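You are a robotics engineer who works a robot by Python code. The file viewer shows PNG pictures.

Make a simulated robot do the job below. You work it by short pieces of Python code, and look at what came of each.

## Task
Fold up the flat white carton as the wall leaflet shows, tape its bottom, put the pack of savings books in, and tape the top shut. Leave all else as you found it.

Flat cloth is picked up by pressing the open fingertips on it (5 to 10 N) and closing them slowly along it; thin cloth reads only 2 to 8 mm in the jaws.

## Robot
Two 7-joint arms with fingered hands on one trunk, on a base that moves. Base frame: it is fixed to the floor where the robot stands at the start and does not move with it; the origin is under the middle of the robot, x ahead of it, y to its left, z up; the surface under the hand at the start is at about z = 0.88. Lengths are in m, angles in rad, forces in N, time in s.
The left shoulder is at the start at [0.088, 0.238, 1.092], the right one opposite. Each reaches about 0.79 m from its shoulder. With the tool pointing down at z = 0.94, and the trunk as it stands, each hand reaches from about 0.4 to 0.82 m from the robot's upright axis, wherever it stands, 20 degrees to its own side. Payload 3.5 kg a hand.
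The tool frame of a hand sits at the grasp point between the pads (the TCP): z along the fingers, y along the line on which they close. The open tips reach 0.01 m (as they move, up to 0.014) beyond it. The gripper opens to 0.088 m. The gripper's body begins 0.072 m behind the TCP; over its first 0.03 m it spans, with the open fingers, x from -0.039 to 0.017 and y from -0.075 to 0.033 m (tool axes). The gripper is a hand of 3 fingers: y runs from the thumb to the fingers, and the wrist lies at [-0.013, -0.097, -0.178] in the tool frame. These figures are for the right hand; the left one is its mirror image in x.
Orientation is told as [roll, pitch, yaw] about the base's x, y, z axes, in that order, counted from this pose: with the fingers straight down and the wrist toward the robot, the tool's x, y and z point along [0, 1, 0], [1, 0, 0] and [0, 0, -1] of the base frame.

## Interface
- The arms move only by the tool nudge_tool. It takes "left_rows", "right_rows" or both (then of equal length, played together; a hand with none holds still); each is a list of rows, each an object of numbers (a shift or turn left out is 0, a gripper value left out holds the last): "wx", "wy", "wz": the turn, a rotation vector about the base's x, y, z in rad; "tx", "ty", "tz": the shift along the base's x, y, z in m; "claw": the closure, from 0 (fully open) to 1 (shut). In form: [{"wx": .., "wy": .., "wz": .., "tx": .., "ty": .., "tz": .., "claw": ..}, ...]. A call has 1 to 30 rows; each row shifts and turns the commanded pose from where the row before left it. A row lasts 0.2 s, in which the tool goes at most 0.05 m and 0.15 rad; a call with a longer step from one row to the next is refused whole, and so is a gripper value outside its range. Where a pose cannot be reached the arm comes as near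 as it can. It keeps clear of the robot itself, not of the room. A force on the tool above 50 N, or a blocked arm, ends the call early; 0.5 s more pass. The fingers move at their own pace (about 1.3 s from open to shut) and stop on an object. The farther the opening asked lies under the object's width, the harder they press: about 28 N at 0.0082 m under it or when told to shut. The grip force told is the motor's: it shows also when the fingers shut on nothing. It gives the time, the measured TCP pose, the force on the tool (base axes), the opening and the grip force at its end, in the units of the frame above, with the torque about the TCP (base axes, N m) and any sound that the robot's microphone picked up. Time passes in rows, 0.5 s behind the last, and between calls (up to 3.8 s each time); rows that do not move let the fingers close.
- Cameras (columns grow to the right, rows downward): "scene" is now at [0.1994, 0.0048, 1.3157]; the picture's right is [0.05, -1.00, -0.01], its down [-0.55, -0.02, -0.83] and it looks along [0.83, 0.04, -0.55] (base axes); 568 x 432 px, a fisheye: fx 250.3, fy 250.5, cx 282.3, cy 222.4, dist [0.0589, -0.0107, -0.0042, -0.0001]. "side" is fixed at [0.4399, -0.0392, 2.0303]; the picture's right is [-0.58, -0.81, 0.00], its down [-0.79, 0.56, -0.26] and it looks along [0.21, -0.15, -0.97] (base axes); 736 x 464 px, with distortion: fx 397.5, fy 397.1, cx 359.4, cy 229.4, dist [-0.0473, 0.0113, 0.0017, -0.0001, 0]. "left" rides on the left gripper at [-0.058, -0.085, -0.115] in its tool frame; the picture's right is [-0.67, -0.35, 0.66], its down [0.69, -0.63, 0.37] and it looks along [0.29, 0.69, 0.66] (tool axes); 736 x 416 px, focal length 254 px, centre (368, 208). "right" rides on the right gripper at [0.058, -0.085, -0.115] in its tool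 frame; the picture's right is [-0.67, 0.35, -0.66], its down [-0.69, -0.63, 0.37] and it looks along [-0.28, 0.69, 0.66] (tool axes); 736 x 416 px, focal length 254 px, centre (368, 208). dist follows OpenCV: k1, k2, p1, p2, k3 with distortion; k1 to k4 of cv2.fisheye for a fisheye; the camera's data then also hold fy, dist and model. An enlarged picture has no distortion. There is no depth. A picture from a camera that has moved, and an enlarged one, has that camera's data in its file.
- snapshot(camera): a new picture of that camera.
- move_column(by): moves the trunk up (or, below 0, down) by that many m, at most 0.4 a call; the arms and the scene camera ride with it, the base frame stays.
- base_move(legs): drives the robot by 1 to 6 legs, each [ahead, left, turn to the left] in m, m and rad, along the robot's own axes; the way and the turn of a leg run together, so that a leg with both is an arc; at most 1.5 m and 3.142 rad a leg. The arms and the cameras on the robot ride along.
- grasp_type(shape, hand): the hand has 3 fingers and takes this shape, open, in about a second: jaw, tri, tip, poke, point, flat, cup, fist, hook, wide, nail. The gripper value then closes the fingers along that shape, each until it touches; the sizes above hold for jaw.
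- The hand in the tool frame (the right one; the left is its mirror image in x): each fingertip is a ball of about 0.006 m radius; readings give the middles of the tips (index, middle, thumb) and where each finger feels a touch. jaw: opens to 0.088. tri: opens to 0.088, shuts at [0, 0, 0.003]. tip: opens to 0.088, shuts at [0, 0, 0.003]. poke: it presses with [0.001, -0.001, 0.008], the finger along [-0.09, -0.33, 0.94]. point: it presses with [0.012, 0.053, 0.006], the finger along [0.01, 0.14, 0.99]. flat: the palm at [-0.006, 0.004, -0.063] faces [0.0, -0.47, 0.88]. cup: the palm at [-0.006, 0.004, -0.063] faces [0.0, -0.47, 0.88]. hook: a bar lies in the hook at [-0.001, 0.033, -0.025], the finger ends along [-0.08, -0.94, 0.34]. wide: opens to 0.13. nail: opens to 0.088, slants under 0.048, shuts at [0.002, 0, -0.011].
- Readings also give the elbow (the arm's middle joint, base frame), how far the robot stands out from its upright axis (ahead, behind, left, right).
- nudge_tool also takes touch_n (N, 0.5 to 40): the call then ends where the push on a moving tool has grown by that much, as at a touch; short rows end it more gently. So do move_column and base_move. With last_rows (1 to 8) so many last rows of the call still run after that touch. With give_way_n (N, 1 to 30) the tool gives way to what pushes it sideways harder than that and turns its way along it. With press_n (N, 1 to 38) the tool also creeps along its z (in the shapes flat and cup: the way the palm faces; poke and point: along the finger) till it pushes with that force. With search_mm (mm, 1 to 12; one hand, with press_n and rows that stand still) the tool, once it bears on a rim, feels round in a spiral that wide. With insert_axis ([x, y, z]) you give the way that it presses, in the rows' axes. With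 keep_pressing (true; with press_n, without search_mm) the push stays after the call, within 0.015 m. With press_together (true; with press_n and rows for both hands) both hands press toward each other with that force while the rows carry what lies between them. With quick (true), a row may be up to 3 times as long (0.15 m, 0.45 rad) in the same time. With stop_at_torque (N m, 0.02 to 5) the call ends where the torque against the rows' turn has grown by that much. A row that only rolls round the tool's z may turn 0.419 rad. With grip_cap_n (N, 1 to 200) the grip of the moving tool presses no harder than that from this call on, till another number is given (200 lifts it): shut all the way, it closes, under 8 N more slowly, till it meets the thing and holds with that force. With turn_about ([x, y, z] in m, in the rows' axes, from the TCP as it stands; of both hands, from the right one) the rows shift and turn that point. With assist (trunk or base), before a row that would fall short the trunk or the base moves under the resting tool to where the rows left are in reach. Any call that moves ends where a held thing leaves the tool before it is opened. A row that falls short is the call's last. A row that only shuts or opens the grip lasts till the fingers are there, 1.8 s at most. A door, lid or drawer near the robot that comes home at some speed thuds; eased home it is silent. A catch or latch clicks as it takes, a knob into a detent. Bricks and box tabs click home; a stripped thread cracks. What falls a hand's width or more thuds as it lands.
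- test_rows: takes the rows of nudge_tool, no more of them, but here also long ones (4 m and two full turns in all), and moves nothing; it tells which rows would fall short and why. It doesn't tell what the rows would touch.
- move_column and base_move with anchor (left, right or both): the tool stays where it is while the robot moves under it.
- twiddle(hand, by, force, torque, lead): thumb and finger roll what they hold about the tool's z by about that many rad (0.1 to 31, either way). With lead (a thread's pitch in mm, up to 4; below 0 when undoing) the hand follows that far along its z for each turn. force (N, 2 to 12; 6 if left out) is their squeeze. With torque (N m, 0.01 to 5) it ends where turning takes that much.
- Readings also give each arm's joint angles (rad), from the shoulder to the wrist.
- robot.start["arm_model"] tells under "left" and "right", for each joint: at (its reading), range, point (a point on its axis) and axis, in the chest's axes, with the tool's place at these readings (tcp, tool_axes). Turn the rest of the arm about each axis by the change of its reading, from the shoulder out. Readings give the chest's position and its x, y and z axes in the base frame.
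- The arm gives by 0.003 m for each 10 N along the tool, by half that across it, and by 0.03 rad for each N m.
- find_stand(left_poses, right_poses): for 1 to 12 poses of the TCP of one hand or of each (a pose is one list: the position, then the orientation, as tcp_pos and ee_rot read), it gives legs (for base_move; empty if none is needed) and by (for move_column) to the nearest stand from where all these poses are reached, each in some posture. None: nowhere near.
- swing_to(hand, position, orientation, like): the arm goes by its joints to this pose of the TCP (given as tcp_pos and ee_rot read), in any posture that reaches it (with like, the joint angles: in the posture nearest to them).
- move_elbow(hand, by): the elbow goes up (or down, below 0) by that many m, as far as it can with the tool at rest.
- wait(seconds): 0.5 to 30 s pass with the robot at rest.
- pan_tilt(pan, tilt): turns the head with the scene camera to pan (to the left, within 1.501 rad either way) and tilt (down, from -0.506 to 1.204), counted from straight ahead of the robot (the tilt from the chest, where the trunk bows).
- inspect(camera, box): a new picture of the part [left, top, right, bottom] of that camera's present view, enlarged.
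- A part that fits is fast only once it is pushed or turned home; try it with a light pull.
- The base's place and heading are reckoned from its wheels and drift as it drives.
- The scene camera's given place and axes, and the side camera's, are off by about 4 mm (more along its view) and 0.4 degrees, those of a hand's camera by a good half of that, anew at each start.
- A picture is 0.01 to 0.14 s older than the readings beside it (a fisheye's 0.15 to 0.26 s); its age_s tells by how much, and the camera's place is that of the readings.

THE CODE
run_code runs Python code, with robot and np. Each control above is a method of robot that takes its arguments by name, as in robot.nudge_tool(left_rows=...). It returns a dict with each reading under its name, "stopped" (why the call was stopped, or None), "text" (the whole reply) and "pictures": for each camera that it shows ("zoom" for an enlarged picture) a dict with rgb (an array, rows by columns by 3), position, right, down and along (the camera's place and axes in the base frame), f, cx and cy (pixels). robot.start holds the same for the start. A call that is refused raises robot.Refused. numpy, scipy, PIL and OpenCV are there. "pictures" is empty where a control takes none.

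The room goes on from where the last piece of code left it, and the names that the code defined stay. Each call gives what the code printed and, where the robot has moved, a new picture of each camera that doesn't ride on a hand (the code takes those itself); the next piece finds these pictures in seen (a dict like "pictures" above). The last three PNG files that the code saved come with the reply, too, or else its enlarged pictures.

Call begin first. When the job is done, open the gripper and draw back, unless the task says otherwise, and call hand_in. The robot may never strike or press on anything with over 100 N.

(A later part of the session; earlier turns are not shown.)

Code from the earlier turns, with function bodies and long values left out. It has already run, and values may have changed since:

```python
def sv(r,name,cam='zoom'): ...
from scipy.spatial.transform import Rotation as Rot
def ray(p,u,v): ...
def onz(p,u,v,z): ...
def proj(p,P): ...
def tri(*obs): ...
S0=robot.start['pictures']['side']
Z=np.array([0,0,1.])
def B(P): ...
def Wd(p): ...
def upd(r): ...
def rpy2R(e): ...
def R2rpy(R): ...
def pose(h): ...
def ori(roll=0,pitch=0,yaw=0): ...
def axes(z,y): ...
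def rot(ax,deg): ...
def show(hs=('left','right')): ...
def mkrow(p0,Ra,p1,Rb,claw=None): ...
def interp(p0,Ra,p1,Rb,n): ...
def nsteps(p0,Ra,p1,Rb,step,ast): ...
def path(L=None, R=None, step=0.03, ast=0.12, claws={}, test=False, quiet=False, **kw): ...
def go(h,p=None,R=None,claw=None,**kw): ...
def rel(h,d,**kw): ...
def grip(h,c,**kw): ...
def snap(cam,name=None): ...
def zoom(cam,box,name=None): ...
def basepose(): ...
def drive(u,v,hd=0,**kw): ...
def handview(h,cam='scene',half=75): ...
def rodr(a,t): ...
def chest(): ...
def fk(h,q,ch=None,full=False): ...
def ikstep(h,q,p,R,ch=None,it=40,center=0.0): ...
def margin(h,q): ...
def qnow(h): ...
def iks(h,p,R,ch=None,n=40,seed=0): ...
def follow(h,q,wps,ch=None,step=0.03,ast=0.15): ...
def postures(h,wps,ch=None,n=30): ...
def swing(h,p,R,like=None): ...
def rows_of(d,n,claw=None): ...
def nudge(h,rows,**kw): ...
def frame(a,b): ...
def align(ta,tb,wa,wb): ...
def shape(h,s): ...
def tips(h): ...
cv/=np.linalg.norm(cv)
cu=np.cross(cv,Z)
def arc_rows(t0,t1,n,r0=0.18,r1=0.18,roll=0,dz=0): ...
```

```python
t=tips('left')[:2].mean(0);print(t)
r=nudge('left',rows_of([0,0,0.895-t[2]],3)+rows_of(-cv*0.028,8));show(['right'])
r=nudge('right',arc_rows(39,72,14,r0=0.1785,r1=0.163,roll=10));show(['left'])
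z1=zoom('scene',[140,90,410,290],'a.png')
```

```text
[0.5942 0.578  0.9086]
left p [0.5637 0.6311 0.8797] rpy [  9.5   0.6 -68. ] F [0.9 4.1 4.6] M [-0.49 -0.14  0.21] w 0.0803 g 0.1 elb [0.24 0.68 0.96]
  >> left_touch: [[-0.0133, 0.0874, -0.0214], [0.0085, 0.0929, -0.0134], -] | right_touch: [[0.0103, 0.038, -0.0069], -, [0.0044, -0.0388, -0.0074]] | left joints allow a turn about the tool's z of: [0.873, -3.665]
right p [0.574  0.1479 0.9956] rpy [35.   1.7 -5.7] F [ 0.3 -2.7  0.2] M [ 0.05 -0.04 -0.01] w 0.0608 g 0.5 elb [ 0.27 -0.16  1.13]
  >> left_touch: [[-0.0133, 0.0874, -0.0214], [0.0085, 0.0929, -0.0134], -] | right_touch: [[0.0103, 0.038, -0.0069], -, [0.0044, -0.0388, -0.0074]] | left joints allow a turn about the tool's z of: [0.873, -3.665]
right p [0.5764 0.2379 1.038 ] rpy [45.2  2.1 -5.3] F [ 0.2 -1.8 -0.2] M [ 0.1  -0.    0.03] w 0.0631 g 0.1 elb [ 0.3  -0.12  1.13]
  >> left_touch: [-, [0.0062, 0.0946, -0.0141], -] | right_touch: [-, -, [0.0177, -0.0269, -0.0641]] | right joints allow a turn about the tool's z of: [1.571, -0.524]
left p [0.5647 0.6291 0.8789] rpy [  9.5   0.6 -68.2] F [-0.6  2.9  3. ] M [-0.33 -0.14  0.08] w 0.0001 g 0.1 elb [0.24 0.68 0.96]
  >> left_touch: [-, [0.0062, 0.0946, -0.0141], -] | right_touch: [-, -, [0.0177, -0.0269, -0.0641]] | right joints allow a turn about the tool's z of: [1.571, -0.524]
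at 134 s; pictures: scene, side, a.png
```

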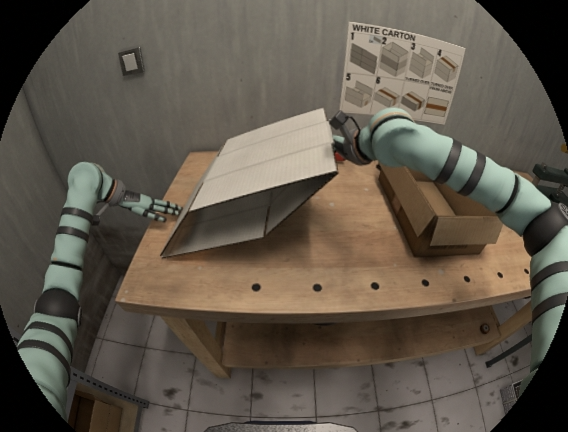

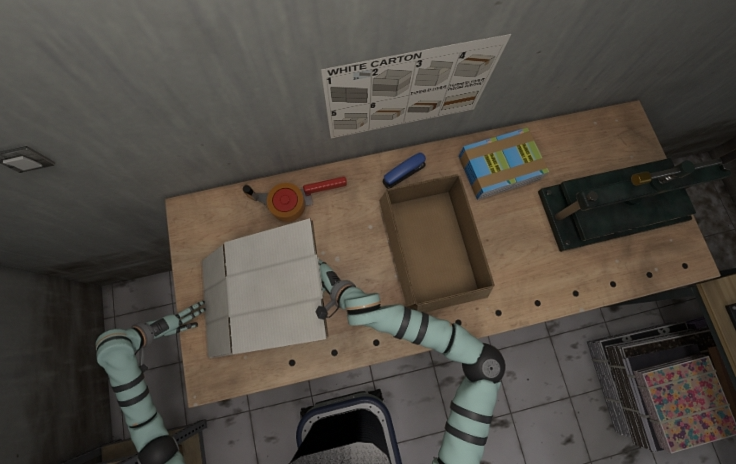

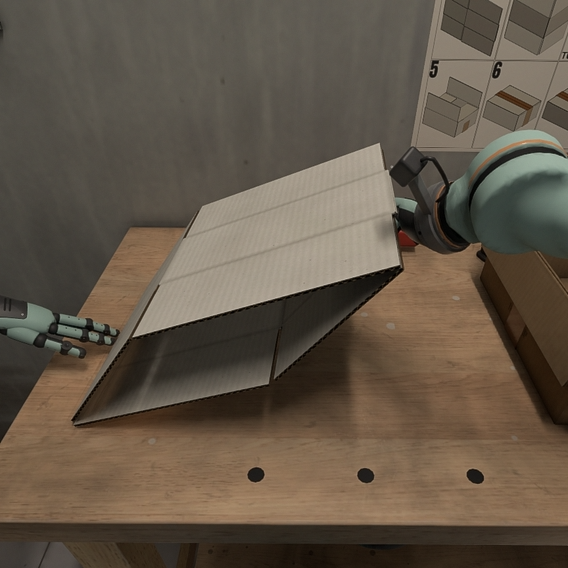

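```python
r=nudge('right',arc_rows(72,37,14,r0=0.163,r1=0.180,roll=-33,dz=-0.012));show(['left'])
z1=zoom('scene',[140,90,410,290],'a.png')
```

```text
right p [0.5724 0.1442 0.9802] rpy [12.1  0.  -6. ] F [ 0.5 -0.7 -0.3] M [ 0.07 -0.01 -0.02] w 0.0589 g 0.1 elb [ 0.29 -0.12  1.16]
  >> left_touch: [-, [0.0064, 0.0941, -0.014], -] | right_touch: [-, -, [0.0183, -0.0276, -0.0607]] | right joints allow a turn about the tool's z of: [1.571, -2.094]
left p [0.5636 0.6288 0.8777] rpy [  9.5   1.3 -68.3] F [ 0.4 -0.9 -0.2] M [0. 0. 0.] w 0.0806 g 0.0 elb [0.24 0.68 0.96]
  >> left_touch: [-, [0.0064, 0.0941, -0.014], -] | right_touch: [-, -, [0.0183, -0.0276, -0.0607]] | right joints allow a turn about the tool's z of: [1.571, -2.094]
at 138 s; pictures: scene, side, a.png
```

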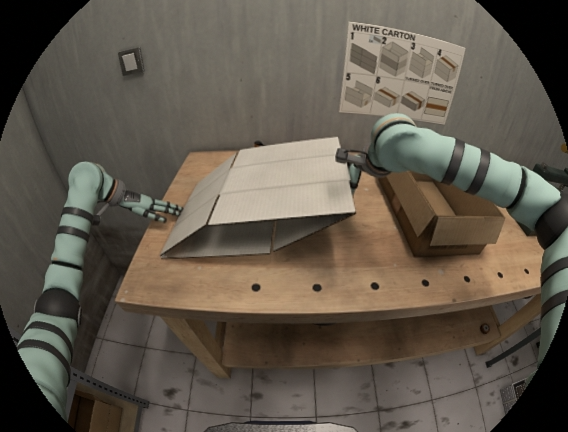

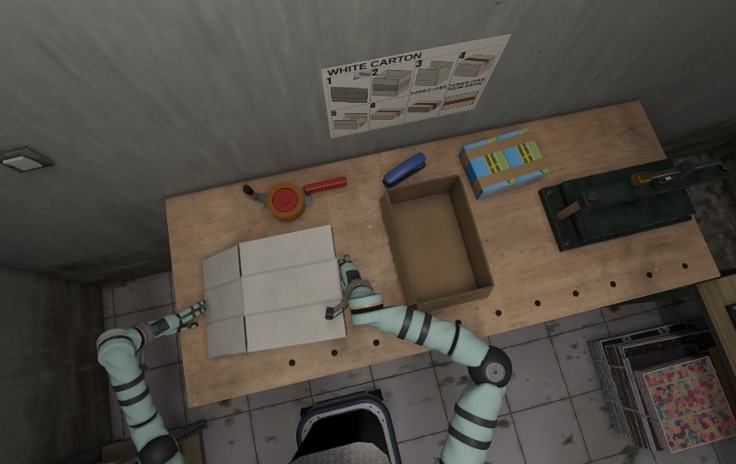

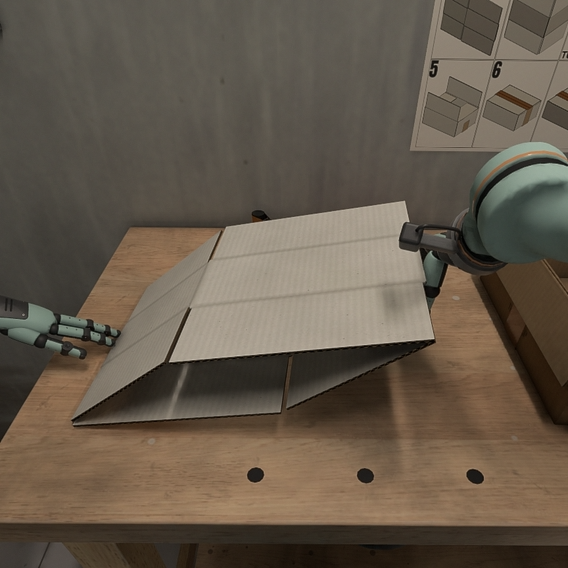

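```python
r=nudge('right',rows_of([0,-0.02,-0.04],8)+rows_of([0,-0.025,0],5));show(['left'])
z1=zoom('scene',[140,90,410,290],'a.png')
pr=snap('right','b.png')
```

```text
right p [0.574  0.0993 0.9399] rpy [12.1  0.  -6.1] F [0.  0.7 0.2] M [0.03 0.01 0.02] w 0.0639 g 0.1 elb [ 0.27 -0.15  1.14]
  >> right joints allow a turn about the tool's z of: [1.745, -2.094]
left p [0.5635 0.6287 0.8777] rpy [  9.5   1.3 -68.4] F [-0.3 -0.2  0.8] M [-0.03 -0.04  0.03] w 0.0806 g 0.0 elb [0.24 0.68 0.96]
  >> right joints allow a turn about the tool's z of: [1.745, -2.094]
at 141 s; pictures: scene, side, a.png, b.png
```

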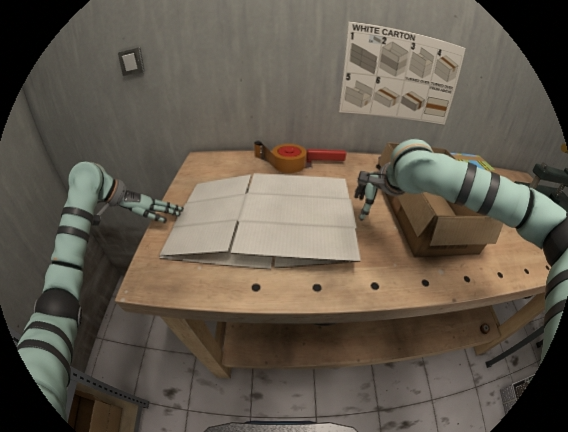

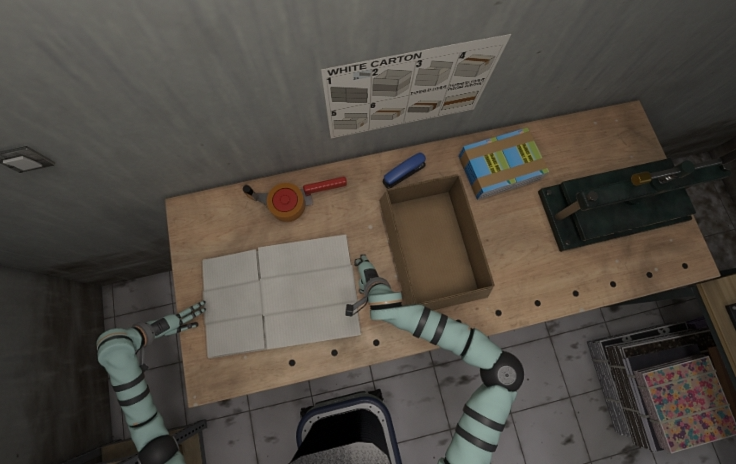

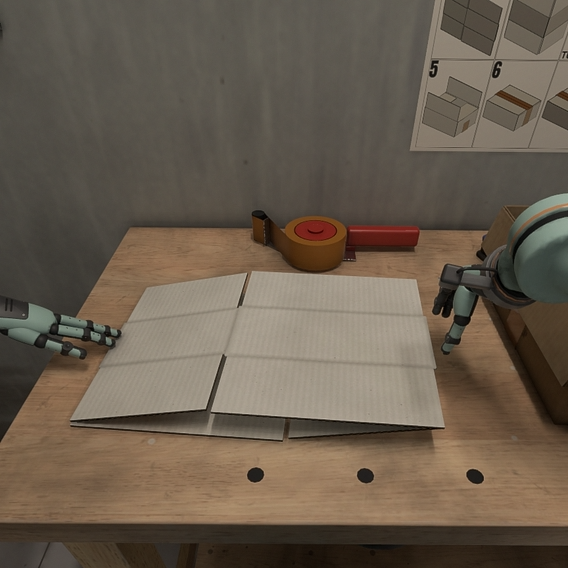

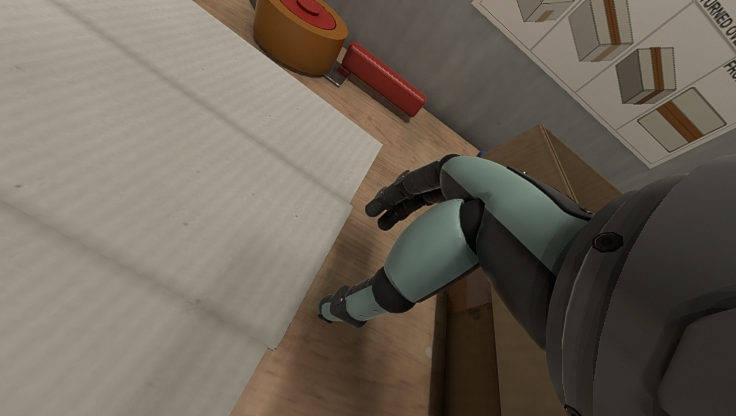

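```python
t=tips('left')[:2].mean(0);print(t)
r=nudge('left',rows_of(cv*0.022,3)+rows_of([0,0,0.889-t[2]],2)+rows_of(-cv*0.022,6));print(tips('left'))
p=pose('right')[0]
go('right',[p[0],0.088,0.905],ori(3,0,-6),step=0.01,quiet=True)
r=rel('right',cv*0.04,step=0.002,touch_n=2.5);print(tips('right'))
r=nudge('right',rows_of(cv*0.003,2)+arc_rows(12,50,16));show(['left'])
z1=zoom('scene',[140,90,410,290],'a.png')
```

```text
[0.5917 0.548  0.8944]
left p [0.5643 0.6298 0.8732] rpy [  9.5   1.2 -68.3] F [-0.5  1.   0.8] M [-0.05 -0.01  0.04] w 0.0806 g 0.0 elb [0.24 0.68 0.96]
  >> left_touch: [-, [0.0065, 0.0931, -0.0139], -] | left joints allow a turn about the tool's z of: [0.873, -3.665]
[[0.5819 0.5492 0.8907]
 [0.6044 0.5489 0.8899]
 [0.5449 0.5703 0.9059]]
STOPPED stopped in row 10 (right hand): the force on the tool changed by as much as was asked; the commanded pose now lies on the row's line, as far along as the tool got
right p [0.5737 0.103  0.9047] rpy [ 3.   0.1 -6.1] F [ 0.4 -1.6 -0.4] M [ 0.05  0.04 -0.02] w 0.0584 g 0.1 elb [ 0.29 -0.13  1.13]
  >> left_touch: [-, [0.0073, 0.0919, -0.0124], -] | right_touch: [[0.0112, 0.0363, -0.0177], -, [0.0071, -0.0405, -0.0165]] | right joints allow a turn about the tool's z of: [1.745, -2.094] | stopped in row 10 (right hand): the force on the tool changed by as much as was asked; the commanded pose now lies on the row's line, as far along as the tool got
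[[0.6115 0.1033 0.9016]
 [0.6091 0.0908 0.9009]
 [0.5357 0.1075 0.9032]]
right p [0.5756 0.1644 1.0066] rpy [ 3.   0.1 -6.2] F [ 0.6 -4.8  1.9] M [ 0.07  0.01 -0.02] w 0.0641 g 0.1 elb [ 0.31 -0.08  1.18]
  >> left_touch: [[-0.014, 0.0902, -0.0234], [0.0061, 0.0966, -0.0163], -] | right_touch: [[0.0097, 0.0395, -0.0109], -, [0.0062, -0.0419, -0.013]] | right joints allow a turn about the tool's z of: [1.396, -2.094]
left p [0.5637 0.6302 0.8763] rpy [  9.5   0.1 -68.2] F [-2.3  6.2  5. ] M [-0.59 -0.2   0.09] w 0.0 g 0.0 elb [0.24 0.68 0.96]
  >> left_touch: [[-0.014, 0.0902, -0.0234], [0.0061, 0.0966, -0.0163], -] | right_touch: [[0.0097, 0.0395, -0.0109], -, [0.0062, -0.0419, -0.013]] | right joints allow a turn about the tool's z of: [1.396, -2.094]
at 151 s; pictures: scene, side, a.png
```

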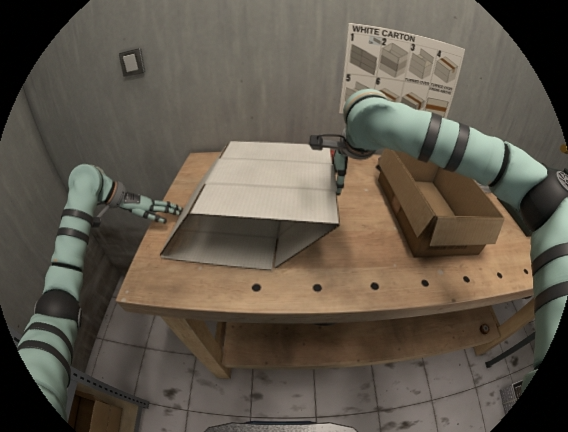

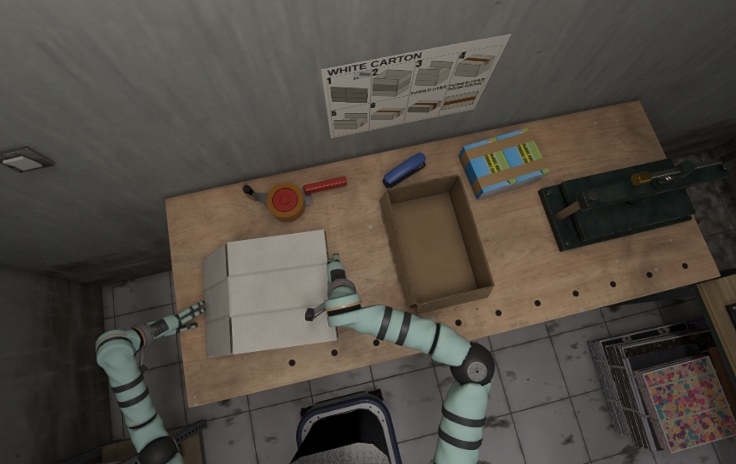

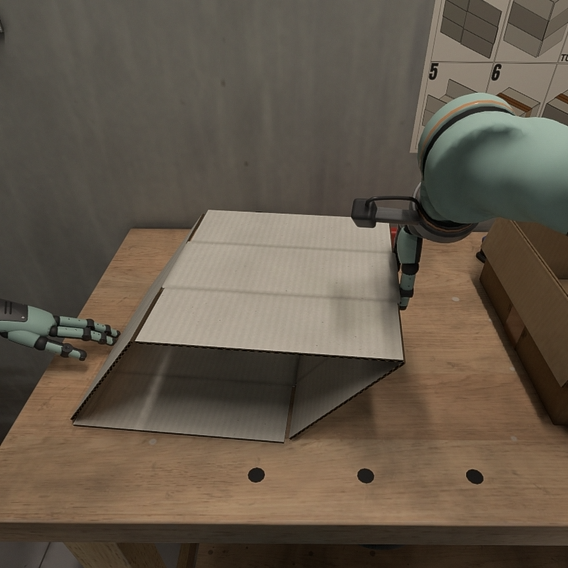

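```python
rr=arc_rows(50,90,16,roll=10,dz=0.002)
r=upd(robot.nudge_tool(right_rows=rr,left_rows=rows_of(cv*0.001+Z*0.006,16)));show()
z1=zoom('scene',[140,90,410,290],'a.png')
```

```text
left p [0.5639 0.6307 0.8819] rpy [  9.5   1.1 -68.2] F [0.6 1.9 0. ] M [0.04 0.04 0.02] w 0.0 g 0.1 elb [0.24 0.68 0.96]
right p [0.581  0.2817 1.0494] rpy [12.9  1.  -6.2] F [-0.2 -0.7 -0.5] M [-0.05 -0.03 -0.05] w 0.0598 g 0.1 elb [ 0.33 -0.    1.19]
  >> left_touch: [[-0.0144, 0.086, -0.0196], -, -] | right_touch: [[0.0086, 0.0371, 0.0061], -, -] | left joints allow a turn about the tool's z of: [0.873, -3.665] | right joints allow a turn about the tool's z of: [1.047, -1.745]
at 156 s; pictures: scene, side, a.png
```

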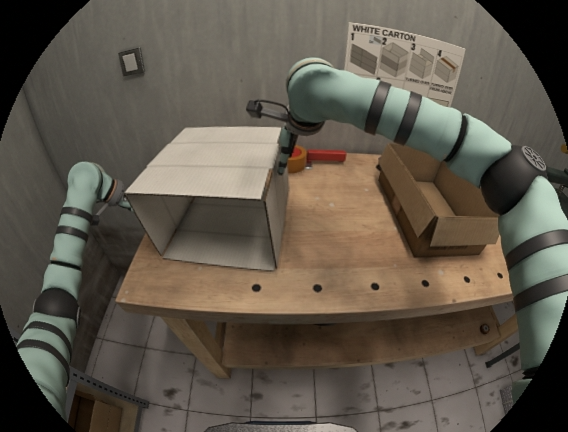

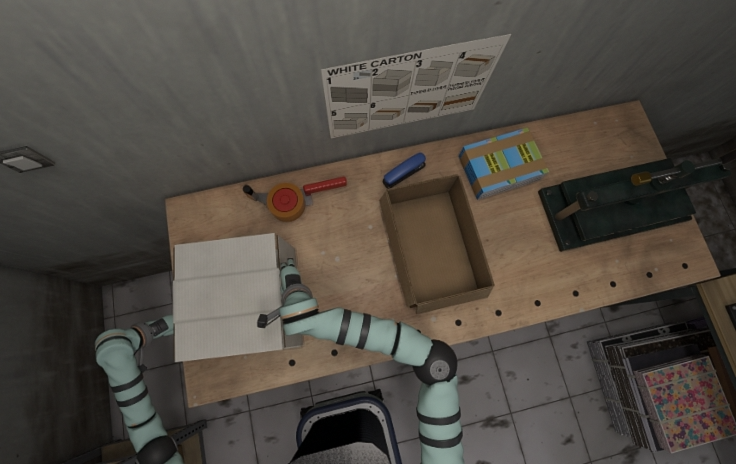

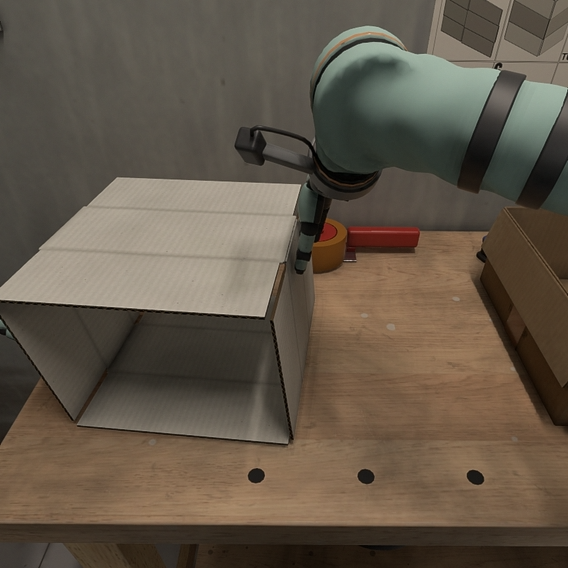

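```python
def about(h,pt,Rd,d=(0,0,0),n=8):
    p,R=pose(h);w=Rot.from_matrix(Rd).as_rotvec();rows=[];cur=(p,R);pt=np.array(pt,float)
    for k in range(1,n+1):
        Rk=Rot.from_rotvec(w*k/n).as_matrix();q=(pt+Rk@(p-pt)+np.array(d,float)*k/n,Rk@R);rows.append(mkrow(*cur,*q));cur=q
    return rows
t=tips('left')[:2].mean(0)
r=nudge('left',about('left',t,rot(cu,-15),d=[0,0,0.003]));print(tips('left'))
r=nudge('right',arc_rows(90,125,14,r0=0.167,r1=0.163));show(['left'])
z1=zoom('scene',[90,90,330,290],'a.png')
```

```text
left p [0.5626 0.6249 0.863 ] rpy [  3.3 -12.4 -67.4] F [-0.4  0.8  0.7] M [-0.07 -0.01  0.05] w 0.0 g 0.0 elb [0.24 0.68 0.96]
  >> left_touch: [[-0.0139, 0.0889, -0.0216], -, -] | right_touch: [[0.0098, 0.0384, 0.0072], -, -] | left joints allow a turn about the tool's z of: [0.524, -3.491]
[[0.5811 0.5506 0.9022]
 [0.6024 0.5513 0.8986]
 [0.5439 0.5757 0.9102]]
right p [0.5856 0.3753 1.0178] rpy [12.8  1.  -6.2] F [ 0.1 -2.3  1.6] M [-0.01 -0.05 -0.06] w 0.0609 g 0.0 elb [0.34 0.08 1.17]
  >> left_touch: [[-0.0145, 0.0834, -0.027], -, -] | right_touch: [[0.0081, 0.0407, 0.0097], -, [0.0022, -0.0418, 0.0096]] | right joints allow a turn about the tool's z of: [0.524, -1.571]
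left p [0.5633 0.6257 0.8622] rpy [  3.4 -12.5 -67.5] F [ 0.2  3.7 -2.3] M [ 0.04 -0.    0.  ] w 0.0806 g 0.0 elb [0.24 0.67 0.96]
  >> left_touch: [[-0.0145, 0.0834, -0.027], -, -] | right_touch: [[0.0081, 0.0407, 0.0097], -, [0.0022, -0.0418, 0.0096]] | right joints allow a turn about the tool's z of: [0.524, -1.571]
at 161 s; pictures: scene, side, a.png
```

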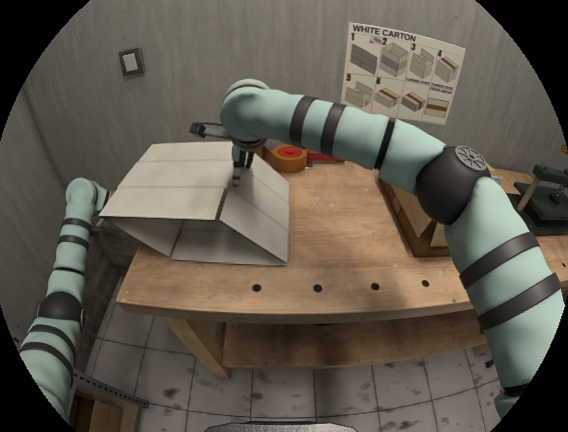

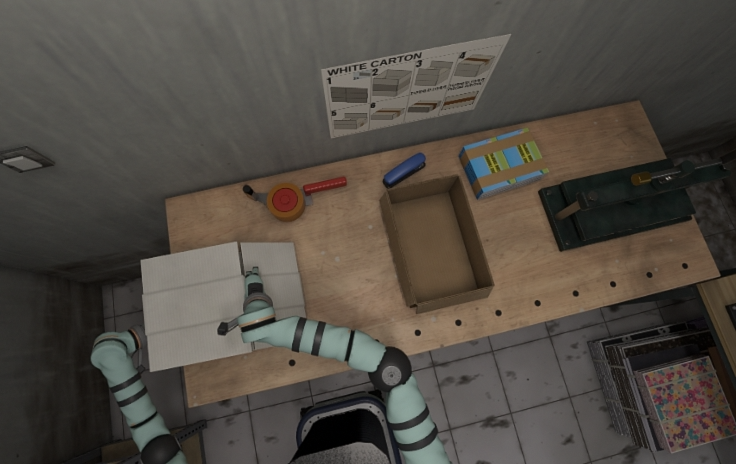

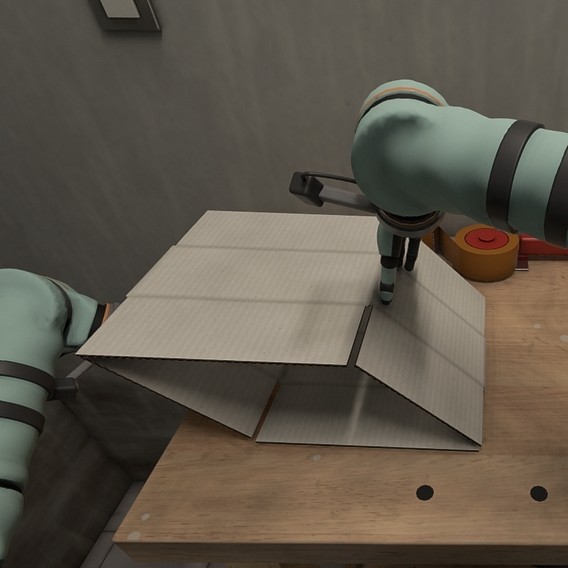

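```python
r=nudge('right',arc_rows(125,85,14,r0=0.163,r1=0.167));show(['left'])
z1=zoom('scene',[90,90,330,290],'a.png')
```

```text
right p [0.5791 0.2661 1.0491] rpy [12.9  1.  -6. ] F [0.6 0.6 0.2] M [ 0.02 -0.    0.  ] w 0.0604 g 0.0 elb [ 0.33 -0.02  1.19]
  >> right joints allow a turn about the tool's z of: [1.222, -1.92]
left p [0.5649 0.625  0.8634] rpy [  3.4 -12.6 -67.5] F [ 0.9 -0.4 -0.2] M [-0.01  0.01 -0.03] w 0.0 g 0.1 elb [0.24 0.68 0.95]
  >> right joints allow a turn about the tool's z of: [1.222, -1.92]
at 165 s; pictures: scene, side, a.png
```

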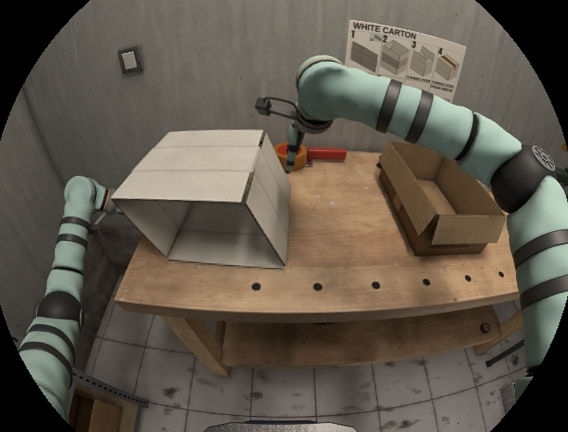

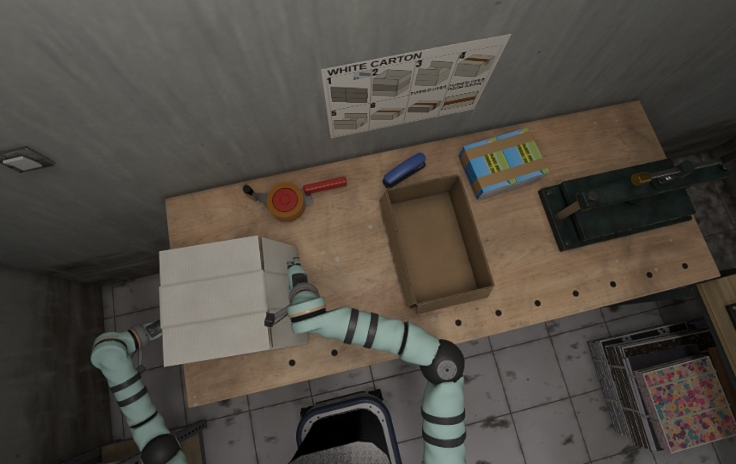

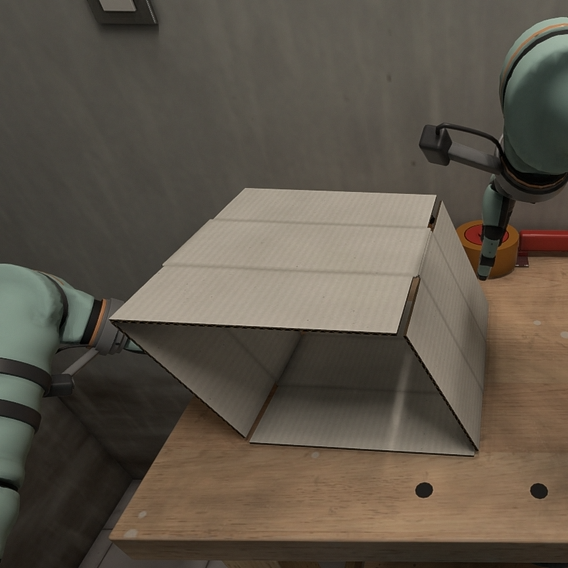

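```python
def onplane(p,u,v,P0,n):
    o,d=ray(p,u,v);o=B(o);d=B(d);return o+d*((np.array(P0)-o)@n)/(d@n)
a=B(onz(z1,250,442,0.882));b=B(onz(z1,478,455,0.882));print(a,b)
cv=(a-b)/np.linalg.norm(a-b);cu=np.cross(cv,Z);print('yaw',np.degrees(np.arctan2(cu[1],cu[0])))
d=onplane(z1,112,321,a,cu);c=onplane(z1,401,333,a,cu);print(d,c,'theta',np.degrees(np.arctan2((d-a)[2],-(d-a)@cv)),np.degrees(np.arctan2((c-b)[2],-(c-b)@cv)))
Aw=a+cu*0.139+cv*0.003;Bw=b+cu*0.139-cv*0.003
go('right',[0.55,0.17,1.08],ori(10,0,20),quiet=True)
fr=shape('right','flat');midr=(fr[0]+fr[1])/2
RRf=align(fr[1]-fr[0],[0,0.84,0.54],cu,cv*np.cos(np.radians(40))-Z*np.sin(np.radians(40)))
tr=Bw-cv*0.012;tr[2]=0.90
go('right',tr-RRf@midr+[0,-0.01,0.08],RRf,test=True)
print(Aw,Bw,tr-RRf@midr+RRf@[-0.013,-0.097,-0.178])
```

```text
[0.4522 0.5365 0.882 ] [0.4391 0.2777 0.882 ]
yaw -2.896237191744095
[0.4556 0.6042 1.0505] [0.4425 0.3453 1.0513] theta 111.91174300474235 111.791775624425
right flat [[0.0102, 0.0781, -0.017], [-0.0086, 0.0836, -0.0102], [0.0404, 0.0438, -0.0376]] None
every row is in reach
right fingertips at the last pose, as now bent (base frame): [[0.618, 0.011, 0.979], [0.637, 0.002, 0.98], [0.569, 0.009, 0.992]]
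[0.5911 0.5324 0.882 ] [0.5777 0.2676 0.882 ] [0.4815 0.1186 1.0759]
at 167 s; pictures: scene, side
```

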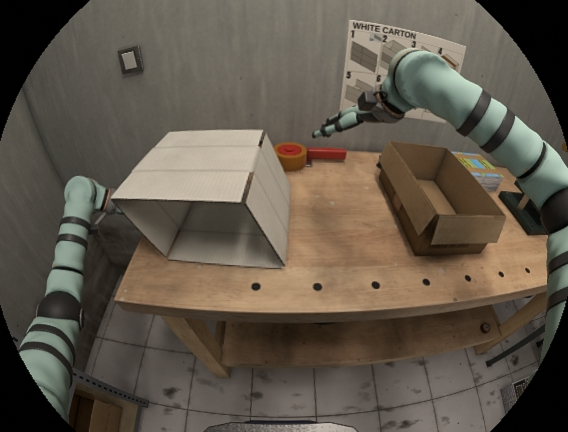

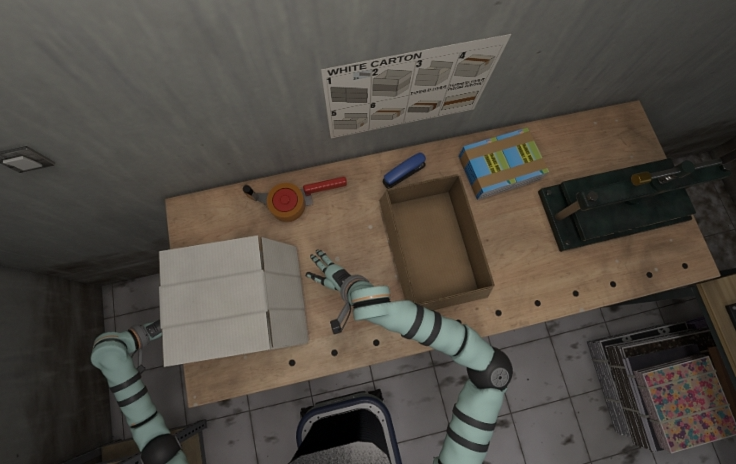

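```python
path(R=[(tr-RRf@midr+[0,-0.01,0.08],RRf),(tr-RRf@midr,RRf)],step=0.02);print(tips('right'))
t=tips('left')[:2].mean(0)
def polarL(th,r): 
    th=np.radians(th);return Aw+r*(-np.cos(th)*cv+np.sin(th)*Z)+0.007*(np.sin(th)*cv+np.cos(th)*Z)
s=polarL(112,0.158)+cv*0.012
p,R=pose('left')
path(L=[(p+cv*0.02,R),(p+s-t,R)],step=0.02);print(tips('left'))
off=pose('left')[0]-tips('left')[:2].mean(0)
path(L=[(polarL(th,0.158)+off,None) for th in np.linspace(112,70,15)],step=0.02);show(['right'])
z1=zoom('scene',[110,90,350,290],'a.png')
```

```text
right p [0.5569 0.1738 0.8952] rpy [-21.3   6.4  71.8] F [ 0.4  0.3 -1. ] M [-0.01 -0.02 -0.02] w 0.0806 g 0.0 elb [ 0.3  -0.11  1.06]
  >> right joints allow a turn about the tool's z of: [2.793, -4.014]
[[0.5667 0.2577 0.9018]
 [0.5871 0.2588 0.9034]
 [0.5298 0.236  0.9136]]
left p [0.5659 0.6852 0.9888] rpy [  3.4 -12.7 -67.6] F [0.2 0.4 0.6] M [0.   0.   0.01] w 0.0 g 0.0 elb [0.26 0.7  1.05]
  >> left joints allow a turn about the tool's z of: [0.175, -2.793]
[[0.5844 0.6102 1.0283]
 [0.6047 0.6115 1.0242]
 [0.5469 0.6364 1.0361]]
left p [0.5588 0.5599 0.9958] rpy [  3.4 -12.7 -67.5] F [ 0.1  1.3 -0.4] M [-0.04  0.03  0.04] w 0.0805 g 0.0 elb [0.26 0.68 0.99]
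  >> left_touch: [-, [0.006, 0.096, -0.0165], -] | right_touch: [-, [-0.0076, 0.0934, -0.0193], -] | left joints allow a turn about the tool's z of: [0.873, -2.443]
right p [0.5561 0.1741 0.8946] rpy [-21.3   6.4  71.8] F [-0.1 -0.1 -0.8] M [-0.07  0.04  0.  ] w 0.0806 g 0.1 elb [ 0.3  -0.11  1.07]
  >> left_touch: [-, [0.006, 0.096, -0.0165], -] | right_touch: [-, [-0.0076, 0.0934, -0.0193], -] | left joints allow a turn about the tool's z of: [0.873, -2.443]
at 175 s; pictures: scene, side, a.png
```

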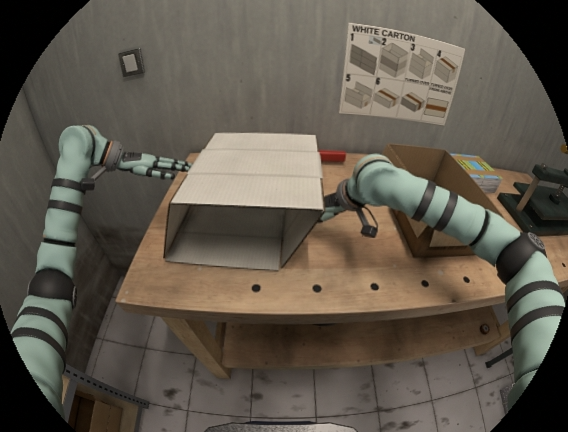

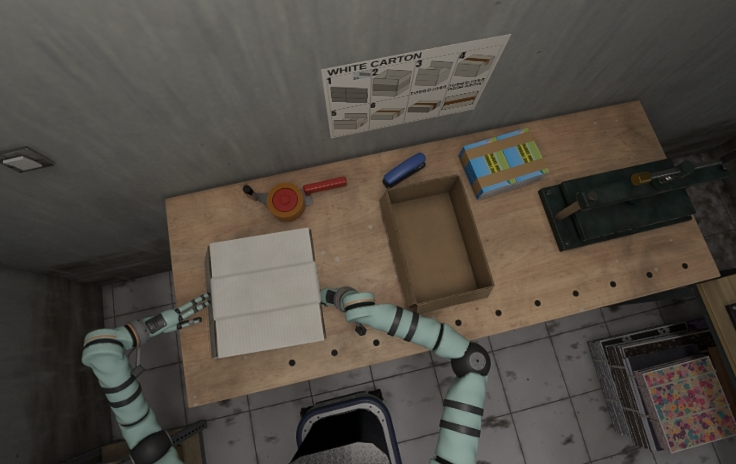

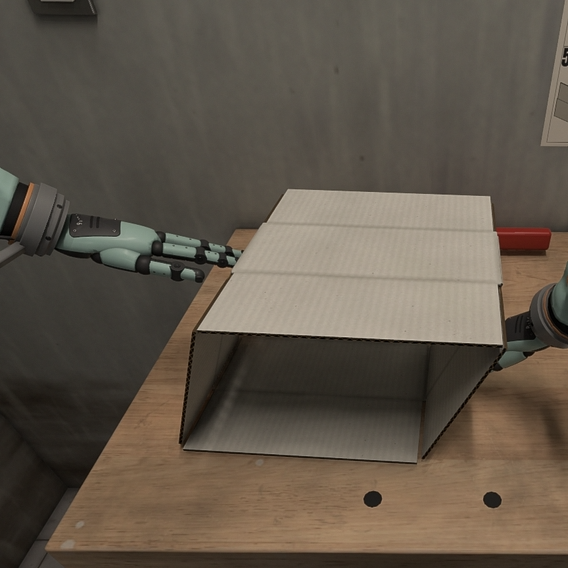

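```python
def theta(z,A,Bb,D,C):
    a=B(onz(z,*A,0.882));b=B(onz(z,*Bb,0.882));v=(a-b)/np.linalg.norm(a-b);u=np.cross(v,Z)
    d=onplane(z,*D,a,u);c=onplane(z,*C,a,u)
    print(a,b,d,c,'yaw %.1f'%np.degrees(np.arctan2(u[1],u[0])),'theta %.1f %.1f'%(np.degrees(np.arctan2((d-a)[2],-(d-a)@v)),np.degrees(np.arctan2((c-b)[2],-(c-b)@v))));return a,b,u,v
theta(z1,(185,448),(417,462),(197,331),(502,346))
path(L=[(polarL(th,0.158)+off,None) for th in np.linspace(75,105,8)],step=0.02);show(['right'])
z1=zoom('scene',[110,90,350,290],'a.png')
```

```text
[0.4533 0.5446 0.882 ] [0.4394 0.2907 0.882 ] [0.4495 0.4755 1.0493] [0.4356 0.2195 1.0486] yaw -3.1 theta 67.5 66.8
left p [0.5657 0.6531 0.995 ] rpy [  3.4 -12.7 -67.6] F [-0.  -0.2  0. ] M [ 0.   -0.01  0.  ] w 0.0 g 0.0 elb [0.26 0.7  1.04]
  >> left joints allow a turn about the tool's z of: [0.349, -2.618]
right p [0.556  0.1746 0.895 ] rpy [-21.3   6.3  71.8] F [ 1.3 -0.2 -0.2] M [-0.04 -0.02  0.01] w 0.0806 g 0.0 elb [ 0.3  -0.11  1.07]
  >> left joints allow a turn about the tool's z of: [0.349, -2.618]
at 178 s; pictures: scene, side, a.png
```

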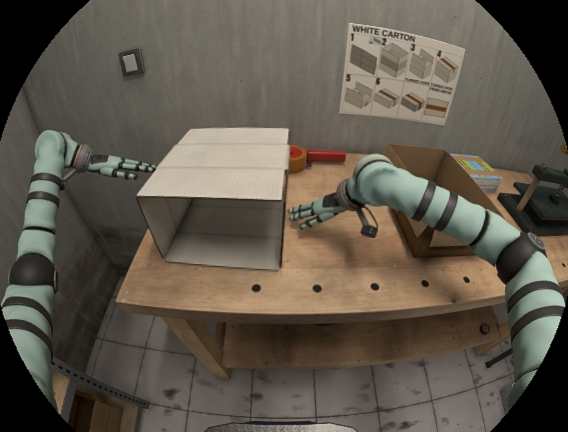

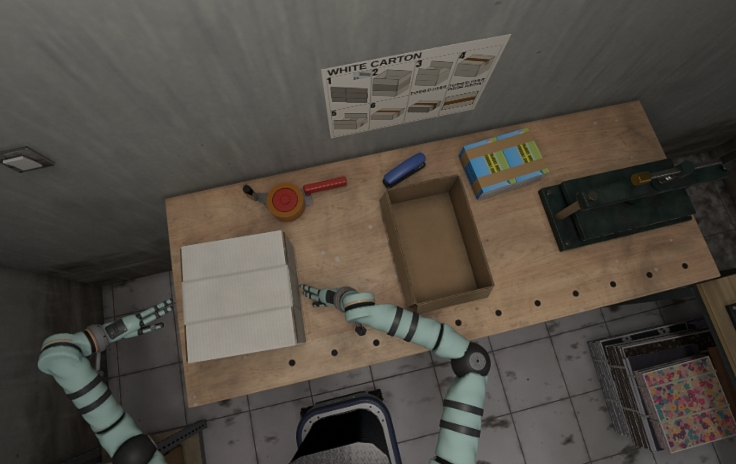

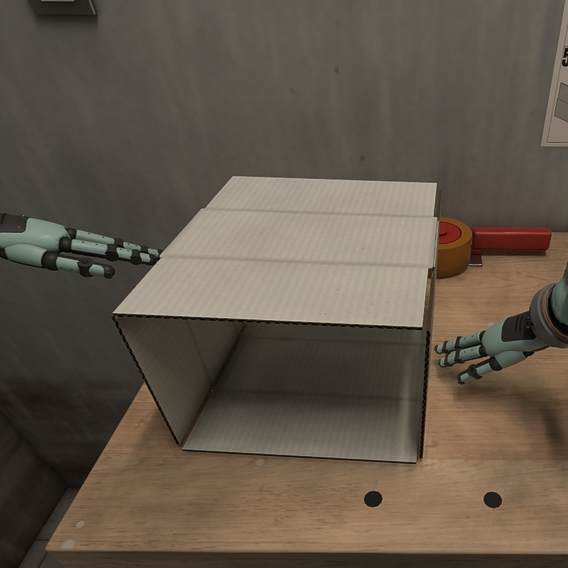

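```python
a,b,cu,cv=theta(z1,(184,448),(417,462),(115,315),(423,327))
# pinch poses: fingers inside, thumb outside
def pinchR(h,el,cu=cu,cv=cv):
    e=np.radians(el);zz=cu*np.cos(e)-Z*np.sin(e);return axes(zz,cv if h=='right' else -cv)
for e0 in (20,35,45):
  print('el',e0)
  for h,p0 in (('right',b-cv*0.004),('left',a+cv*0.004)):
    p=p0+cu*0.03;p[2]=0.99
    p1=np.array([0.55,p[1]-0.08,1.16])
    res=postures(h,[(p,pinchR(h,e0)),((p+p1)/2+[0,0,0.04],pinchR(h,e0+45)),(p1,pinchR(h,e0+90))],n=16)
```

```text
[0.4531 0.5459 0.882 ] [0.4394 0.291  0.882 ] [0.4529 0.5416 1.0626] [0.439  0.2845 1.0646] yaw -3.1 theta 88.6 88.0
el 20
right err 0.044 margin 0.04 [ 2.35  0.72 -2.2   2.23  2.79  1.2  -2.38] elb [0.29 0.01 1.28] end [ 1.9   0.44 -0.34  0.47  2.8  -2.82  0.54]
right err 0.044 margin 0.04 [ 1.54  0.87 -1.33  2.24  0.52 -1.28  0.52] elb [ 0.31 -0.09  1.09] end [ 1.9   0.44 -0.34  0.47  2.8  -2.82  0.54]
right err 0.063 margin 0.04 [ 0.71  0.04 -0.39  2.2   0.59 -1.56 -0.72] elb [0.19 0.06 0.84] end [ 2.    0.28  0.91  0.37  1.37 -2.82  0.27]
right err 0.066 margin 0.04 [ 0.65 -0.11 -0.32  2.2   2.77  1.58  1.32] elb [0.17 0.1  0.83] end [2.12 0.22 1.28 0.37 1.73 2.82 0.89]
left err 0.057 margin 0.04 [ 0.96 -0.14  0.96  2.14  2.69  2.74 -0.24] elb [0.23 0.46 0.88] end [2.04 0.51 0.07 0.07 2.82 2.82 0.68]
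left err 0.072 margin 0.04 [ 2.3   0.12  2.5   2.13  1.31  2.5  -1.65] elb [0.3  0.42 1.23] end [2.21 0.42 2.53 0.33 0.2  2.82 0.44]
left err 0.078 margin 0.39 [ 0.37  1.22 -0.03  2.11 -1.8   0.67  1.42] elb [0.09 0.79 0.99] end [ 2.16  0.71 -1.65  0.43 -1.26  2.35  1.16]
left err 0.080 margin 0.05 [ 1.38  1.77 -1.44  2.15  1.13  0.13 -0.94] elb [0.1  0.8  1.17] end [ 2.16  0.76 -1.64  0.49 -1.23  2.29  1.22]
left err 0.083 margin 0.38 [ 0.86  1.72 -0.84  2.13 -0.15  0.06  0.35] elb [0.09 0.81 1.14] end [ 2.17  0.75 -1.65  0.47 -1.22  2.3   1.21]
el 35
right err 0.115 margin 0.04 [ 1.75  0.94 -1.42  2.17  0.83 -1.08  0.54] elb [ 0.31 -0.09  1.15] end [ 2.04  0.41 -0.65  0.08  2.82 -2.82  0.49]
right err 0.116 margin 0.04 [ 2.68  0.54 -2.5   2.15  2.82  0.77 -1.63] elb [0.23 0.07 1.35] end [ 2.04  0.41 -0.66  0.08  2.82 -2.82  0.49]
right err 0.133 margin 0.04 [ 0.8  -0.21 -0.17  2.13  2.64  1.99  1.2 ] elb [0.19 0.14 0.86] end [2.14 0.25 1.46 0.38 1.73 2.82 1.09]
right err 0.158 margin 0.04 [ 0.86  0.04 -0.3   2.14  0.9  -1.9  -0.42] elb [0.23 0.07 0.86] end [ 1.89  0.52 -0.65  0.47  2.82 -2.82  0.72]
left err 0.102 margin 0.04 [ 0.73  0.36  0.48  2.04  1.86 -2.21 -0.82] elb [0.2  0.61 0.86] end [ 1.96  0.52 -0.44  0.14  2.82 -2.82  0.29]
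left err 0.102 margin 0.04 [ 0.57  1.39 -0.2   2.03  1.9  -0.81 -1.18] elb [0.11 0.8  1.05] end [ 1.96  0.52 -0.44  0.14  2.82 -2.82  0.29]
left err 0.102 margin 0.04 [ 2.29  0.02  2.34  2.06  1.25  2.42 -1.27] elb [0.29 0.4  1.22] end [2.21 0.37 2.53 0.42 0.19 2.82 0.54]
left err 0.107 margin 0.04 [0.9  0.09 0.72 2.05 2.72 2.8  0.09] elb [0.23 0.52 0.87] end [1.99 0.48 0.16 0.07 2.82 2.82 0.87]
left err 0.124 margin 0.04 [ 2.39  1.65 -2.47  2.05 -2.82 -0.22 -2.81] elb [0.12 0.77 1.23] end [ 1.99  0.61 -2.33  0.07 -1.76 -2.82  0.09]
el 45
right err 0.076 margin 0.04 [ 0.9  -0.22 -0.08  2.06  2.56  2.23  1.14] elb [0.21 0.14 0.88] end [2.   0.36 0.37 0.07 2.82 2.82 1.24]
right err 0.114 margin 0.04 [ 2.26  0.91 -1.95  2.09 -2.68  0.64 -2.66] elb [ 0.28 -0.05  1.27] end [ 1.97  0.47 -2.18  0.08 -1.88 -2.62  0.29]
right err 0.118 margin 0.04 [ 1.38  0.78 -0.9   2.08 -2.72  1.37  2.56] elb [ 0.31 -0.08  1.05] end [ 2.13  0.44 -1.48  0.07 -1.29  2.62  1.48]
right err 0.168 margin 0.04 [ 0.95  0.06 -0.26  2.06  1.13 -2.08 -0.21] elb [0.25 0.07 0.88] end [ 1.89  0.35  1.03  0.37  1.38 -2.82  0.53]
right err 0.171 margin 0.04 [ 2.71  0.55 -2.53  2.07  2.75  0.49 -1.3 ] elb [0.23 0.07 1.35] end [ 1.97  0.49  0.86  0.07  1.21 -2.42  0.19]
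left err 0.094 margin 0.04 [ 2.16  1.66 -2.12  1.98 -0.66  0.42  1.11] elb [0.13 0.77 1.22] end [ 2.13  0.7  -2.24  0.43 -1.06  2.82  0.92]
left err 0.094 margin 0.04 [ 0.69  1.3  -0.19  1.95 -1.75  1.13  1.53] elb [0.14 0.79 1.03] end [ 2.06  0.73 -1.86  0.42 -1.37  2.82  1.01]
left err 0.133 margin 0.04 [ 0.77  0.53  0.37  1.95  1.96 -2.21 -0.63] elb [0.21 0.65 0.89] end [ 1.97  0.48 -0.38  0.07  2.82 -2.82  0.38]
left err 0.133 margin 0.04 [ 0.74  1.4  -0.31  1.95  2.05 -1.   -1.06] elb [0.13 0.8  1.06] end [ 1.97  0.48 -0.38  0.07  2.82 -2.82  0.38]
left err 0.133 margin 0.04 [ 2.28 -0.01  2.26  1.97  1.16  2.39 -1.05] elb [0.29 0.39 1.21] end [2.02 0.45 2.53 0.07 0.48 2.82 0.93]
at 178 s; pictures: none, as the robot has not moved
```

```python
print('base front',B(onz(S0,352,392,0.25)),B(onz(S0,352,392,0.35)))
for e0 in (0,-10):
  print('el',e0)
  for h,p0 in (('right',b-cv*0.004),('left',a+cv*0.004)):
    p=p0+cu*0.03;p[2]=0.975
    p1=np.array([0.54,p[1]-0.10,1.14])
    res=postures(h,[(p-cu*0.06,pinchR(h,e0)),(p,pinchR(h,e0)),((p+p1)/2+[0,0,0.06],pinchR(h,e0+45)),(p1,pinchR(h,e0+90))],n=16)
print(qnow('left'),qnow('right'))
```

```text
base front [0.2031 0.2144 0.25  ] [0.2154 0.2098 0.35  ]
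el 0
right err 0.000 margin 0.18 [ 0.24 -0.1  -0.56  2.34  0.18 -0.99 -1.33] elb [0.05 0.09 0.79] end [ 1.73  0.54 -0.27  0.92  2.36 -2.45  0.21]
right err 0.000 margin 0.14 [ 1.15  0.71 -1.28  2.38 -0.01 -1.51  0.31] elb [ 0.28 -0.08  0.97] end [ 1.93  0.8  -1.04  0.93  2.7  -1.9  -0.19]
right err 0.006 margin 0.04 [ 2.32  0.37 -2.34  2.36  2.28  2.11 -2.74] elb [0.3  0.11 1.25] end [ 2.    0.83 -1.21  0.94  2.79 -1.82 -0.27]
right err 0.013 margin 0.04 [ 0.56  0.33 -0.77  2.36  2.5   1.14  1.94] elb [ 0.15 -0.02  0.82] end [1.76 0.34 0.14 0.81 2.82 2.82 1.01]
left err 0.000 margin 0.24 [-0.05  1.38 -0.04  2.27 -2.18 -0.13  1.91] elb [0.01 0.81 1.03] end [ 2.    0.87 -1.26  0.76 -1.53  2.07  1.31]
left err 0.000 margin 0.24 [-0.03  1.01  0.14  2.27 -1.51  0.37  0.84] elb [-0.01  0.77  0.93] end [ 1.94  0.85 -1.1   0.76 -1.7   2.14  1.31]
left err 0.000 margin 0.22 [ 0.37 -0.    0.68  2.3  -2.39  1.75  0.3 ] elb [0.08 0.53 0.79] end [ 1.84  0.77 -0.73  0.76 -2.12  2.34  1.24]
left err 0.000 margin 0.17 [ 0.57 -0.19  0.9   2.31  1.92 -2.13 -1.65] elb [0.13 0.46 0.81] end [ 1.81  0.72 -0.57  0.75  2.69 -2.45 -0.07]
left err 0.000 margin 0.08 [ 0.06  0.64  0.29  2.28  1.74 -0.82 -1.95] elb [0.   0.7  0.85] end [ 1.86  0.79 -0.8   0.76  2.78 -2.3  -0.2 ]
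el -10
right err 0.000 margin 0.19 [ 1.04  0.69 -1.29  2.32 -0.31 -1.39  0.22] elb [ 0.26 -0.08  0.94] end [ 1.88  0.89 -1.    1.17  2.5  -1.71 -0.25]
right err 0.000 margin 0.18 [ 0.13 -0.15 -0.54  2.28  0.24 -0.68 -1.73] elb [0.02 0.1  0.79] end [ 1.63  0.51 -0.15  1.15  2.2  -2.44  0.2 ]
right err 0.005 margin 0.04 [ 0.48  0.33 -0.79  2.3   2.39  0.87  2.03] elb [ 0.13 -0.03  0.81] end [1.64 0.33 0.13 1.13 2.82 2.82 1.04]
right err 0.009 margin 0.04 [ 2.4   0.09 -2.5   2.29  2.14  2.48 -2.8 ] elb [0.28 0.18 1.24] end [ 2.15  0.97 -1.53  1.17  2.79 -1.44 -0.5 ]
left err 0.000 margin 0.29 [-0.03  1.3  -0.12  2.22 -2.19 -0.31  1.81] elb [0.01 0.81 1.  ] end [ 1.88  0.97 -1.03  1.04 -1.63  1.88  1.47]
left err 0.000 margin 0.29 [-0.02  0.82  0.14  2.22 -1.24  0.43  0.31] elb [-0.02  0.74  0.89] end [ 2.32  1.   -1.98  1.04 -0.8   1.56  1.32]
left err 0.000 margin 0.28 [ 0.1   0.33  0.39  2.23  1.88 -1.03 -2.24] elb [0.01 0.62 0.81] end [ 1.74  0.86 -0.66  1.04  2.56 -2.11 -0.28]
left err 0.000 margin 0.24 [ 0.41 -0.15  0.78  2.25 -2.33  1.78  0.02] elb [0.09 0.48 0.8 ] end [ 1.7   0.82 -0.54  1.03 -2.18  2.21  1.38]
left err 0.000 margin 0.06 [ 1.46  1.74 -1.98  2.26  1.19  1.05 -2.13] elb [0.1  0.8  1.16] end [ 1.95  1.   -1.2   1.05  2.8  -1.8  -0.55]
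[ 1.183  0.885  0.066  0.915  2.201 -2.162 -0.387] [ 1.398  0.904 -1.054  1.625  1.587 -1.197 -0.019]
at 178 s; pictures: none, as the robot has not moved
```

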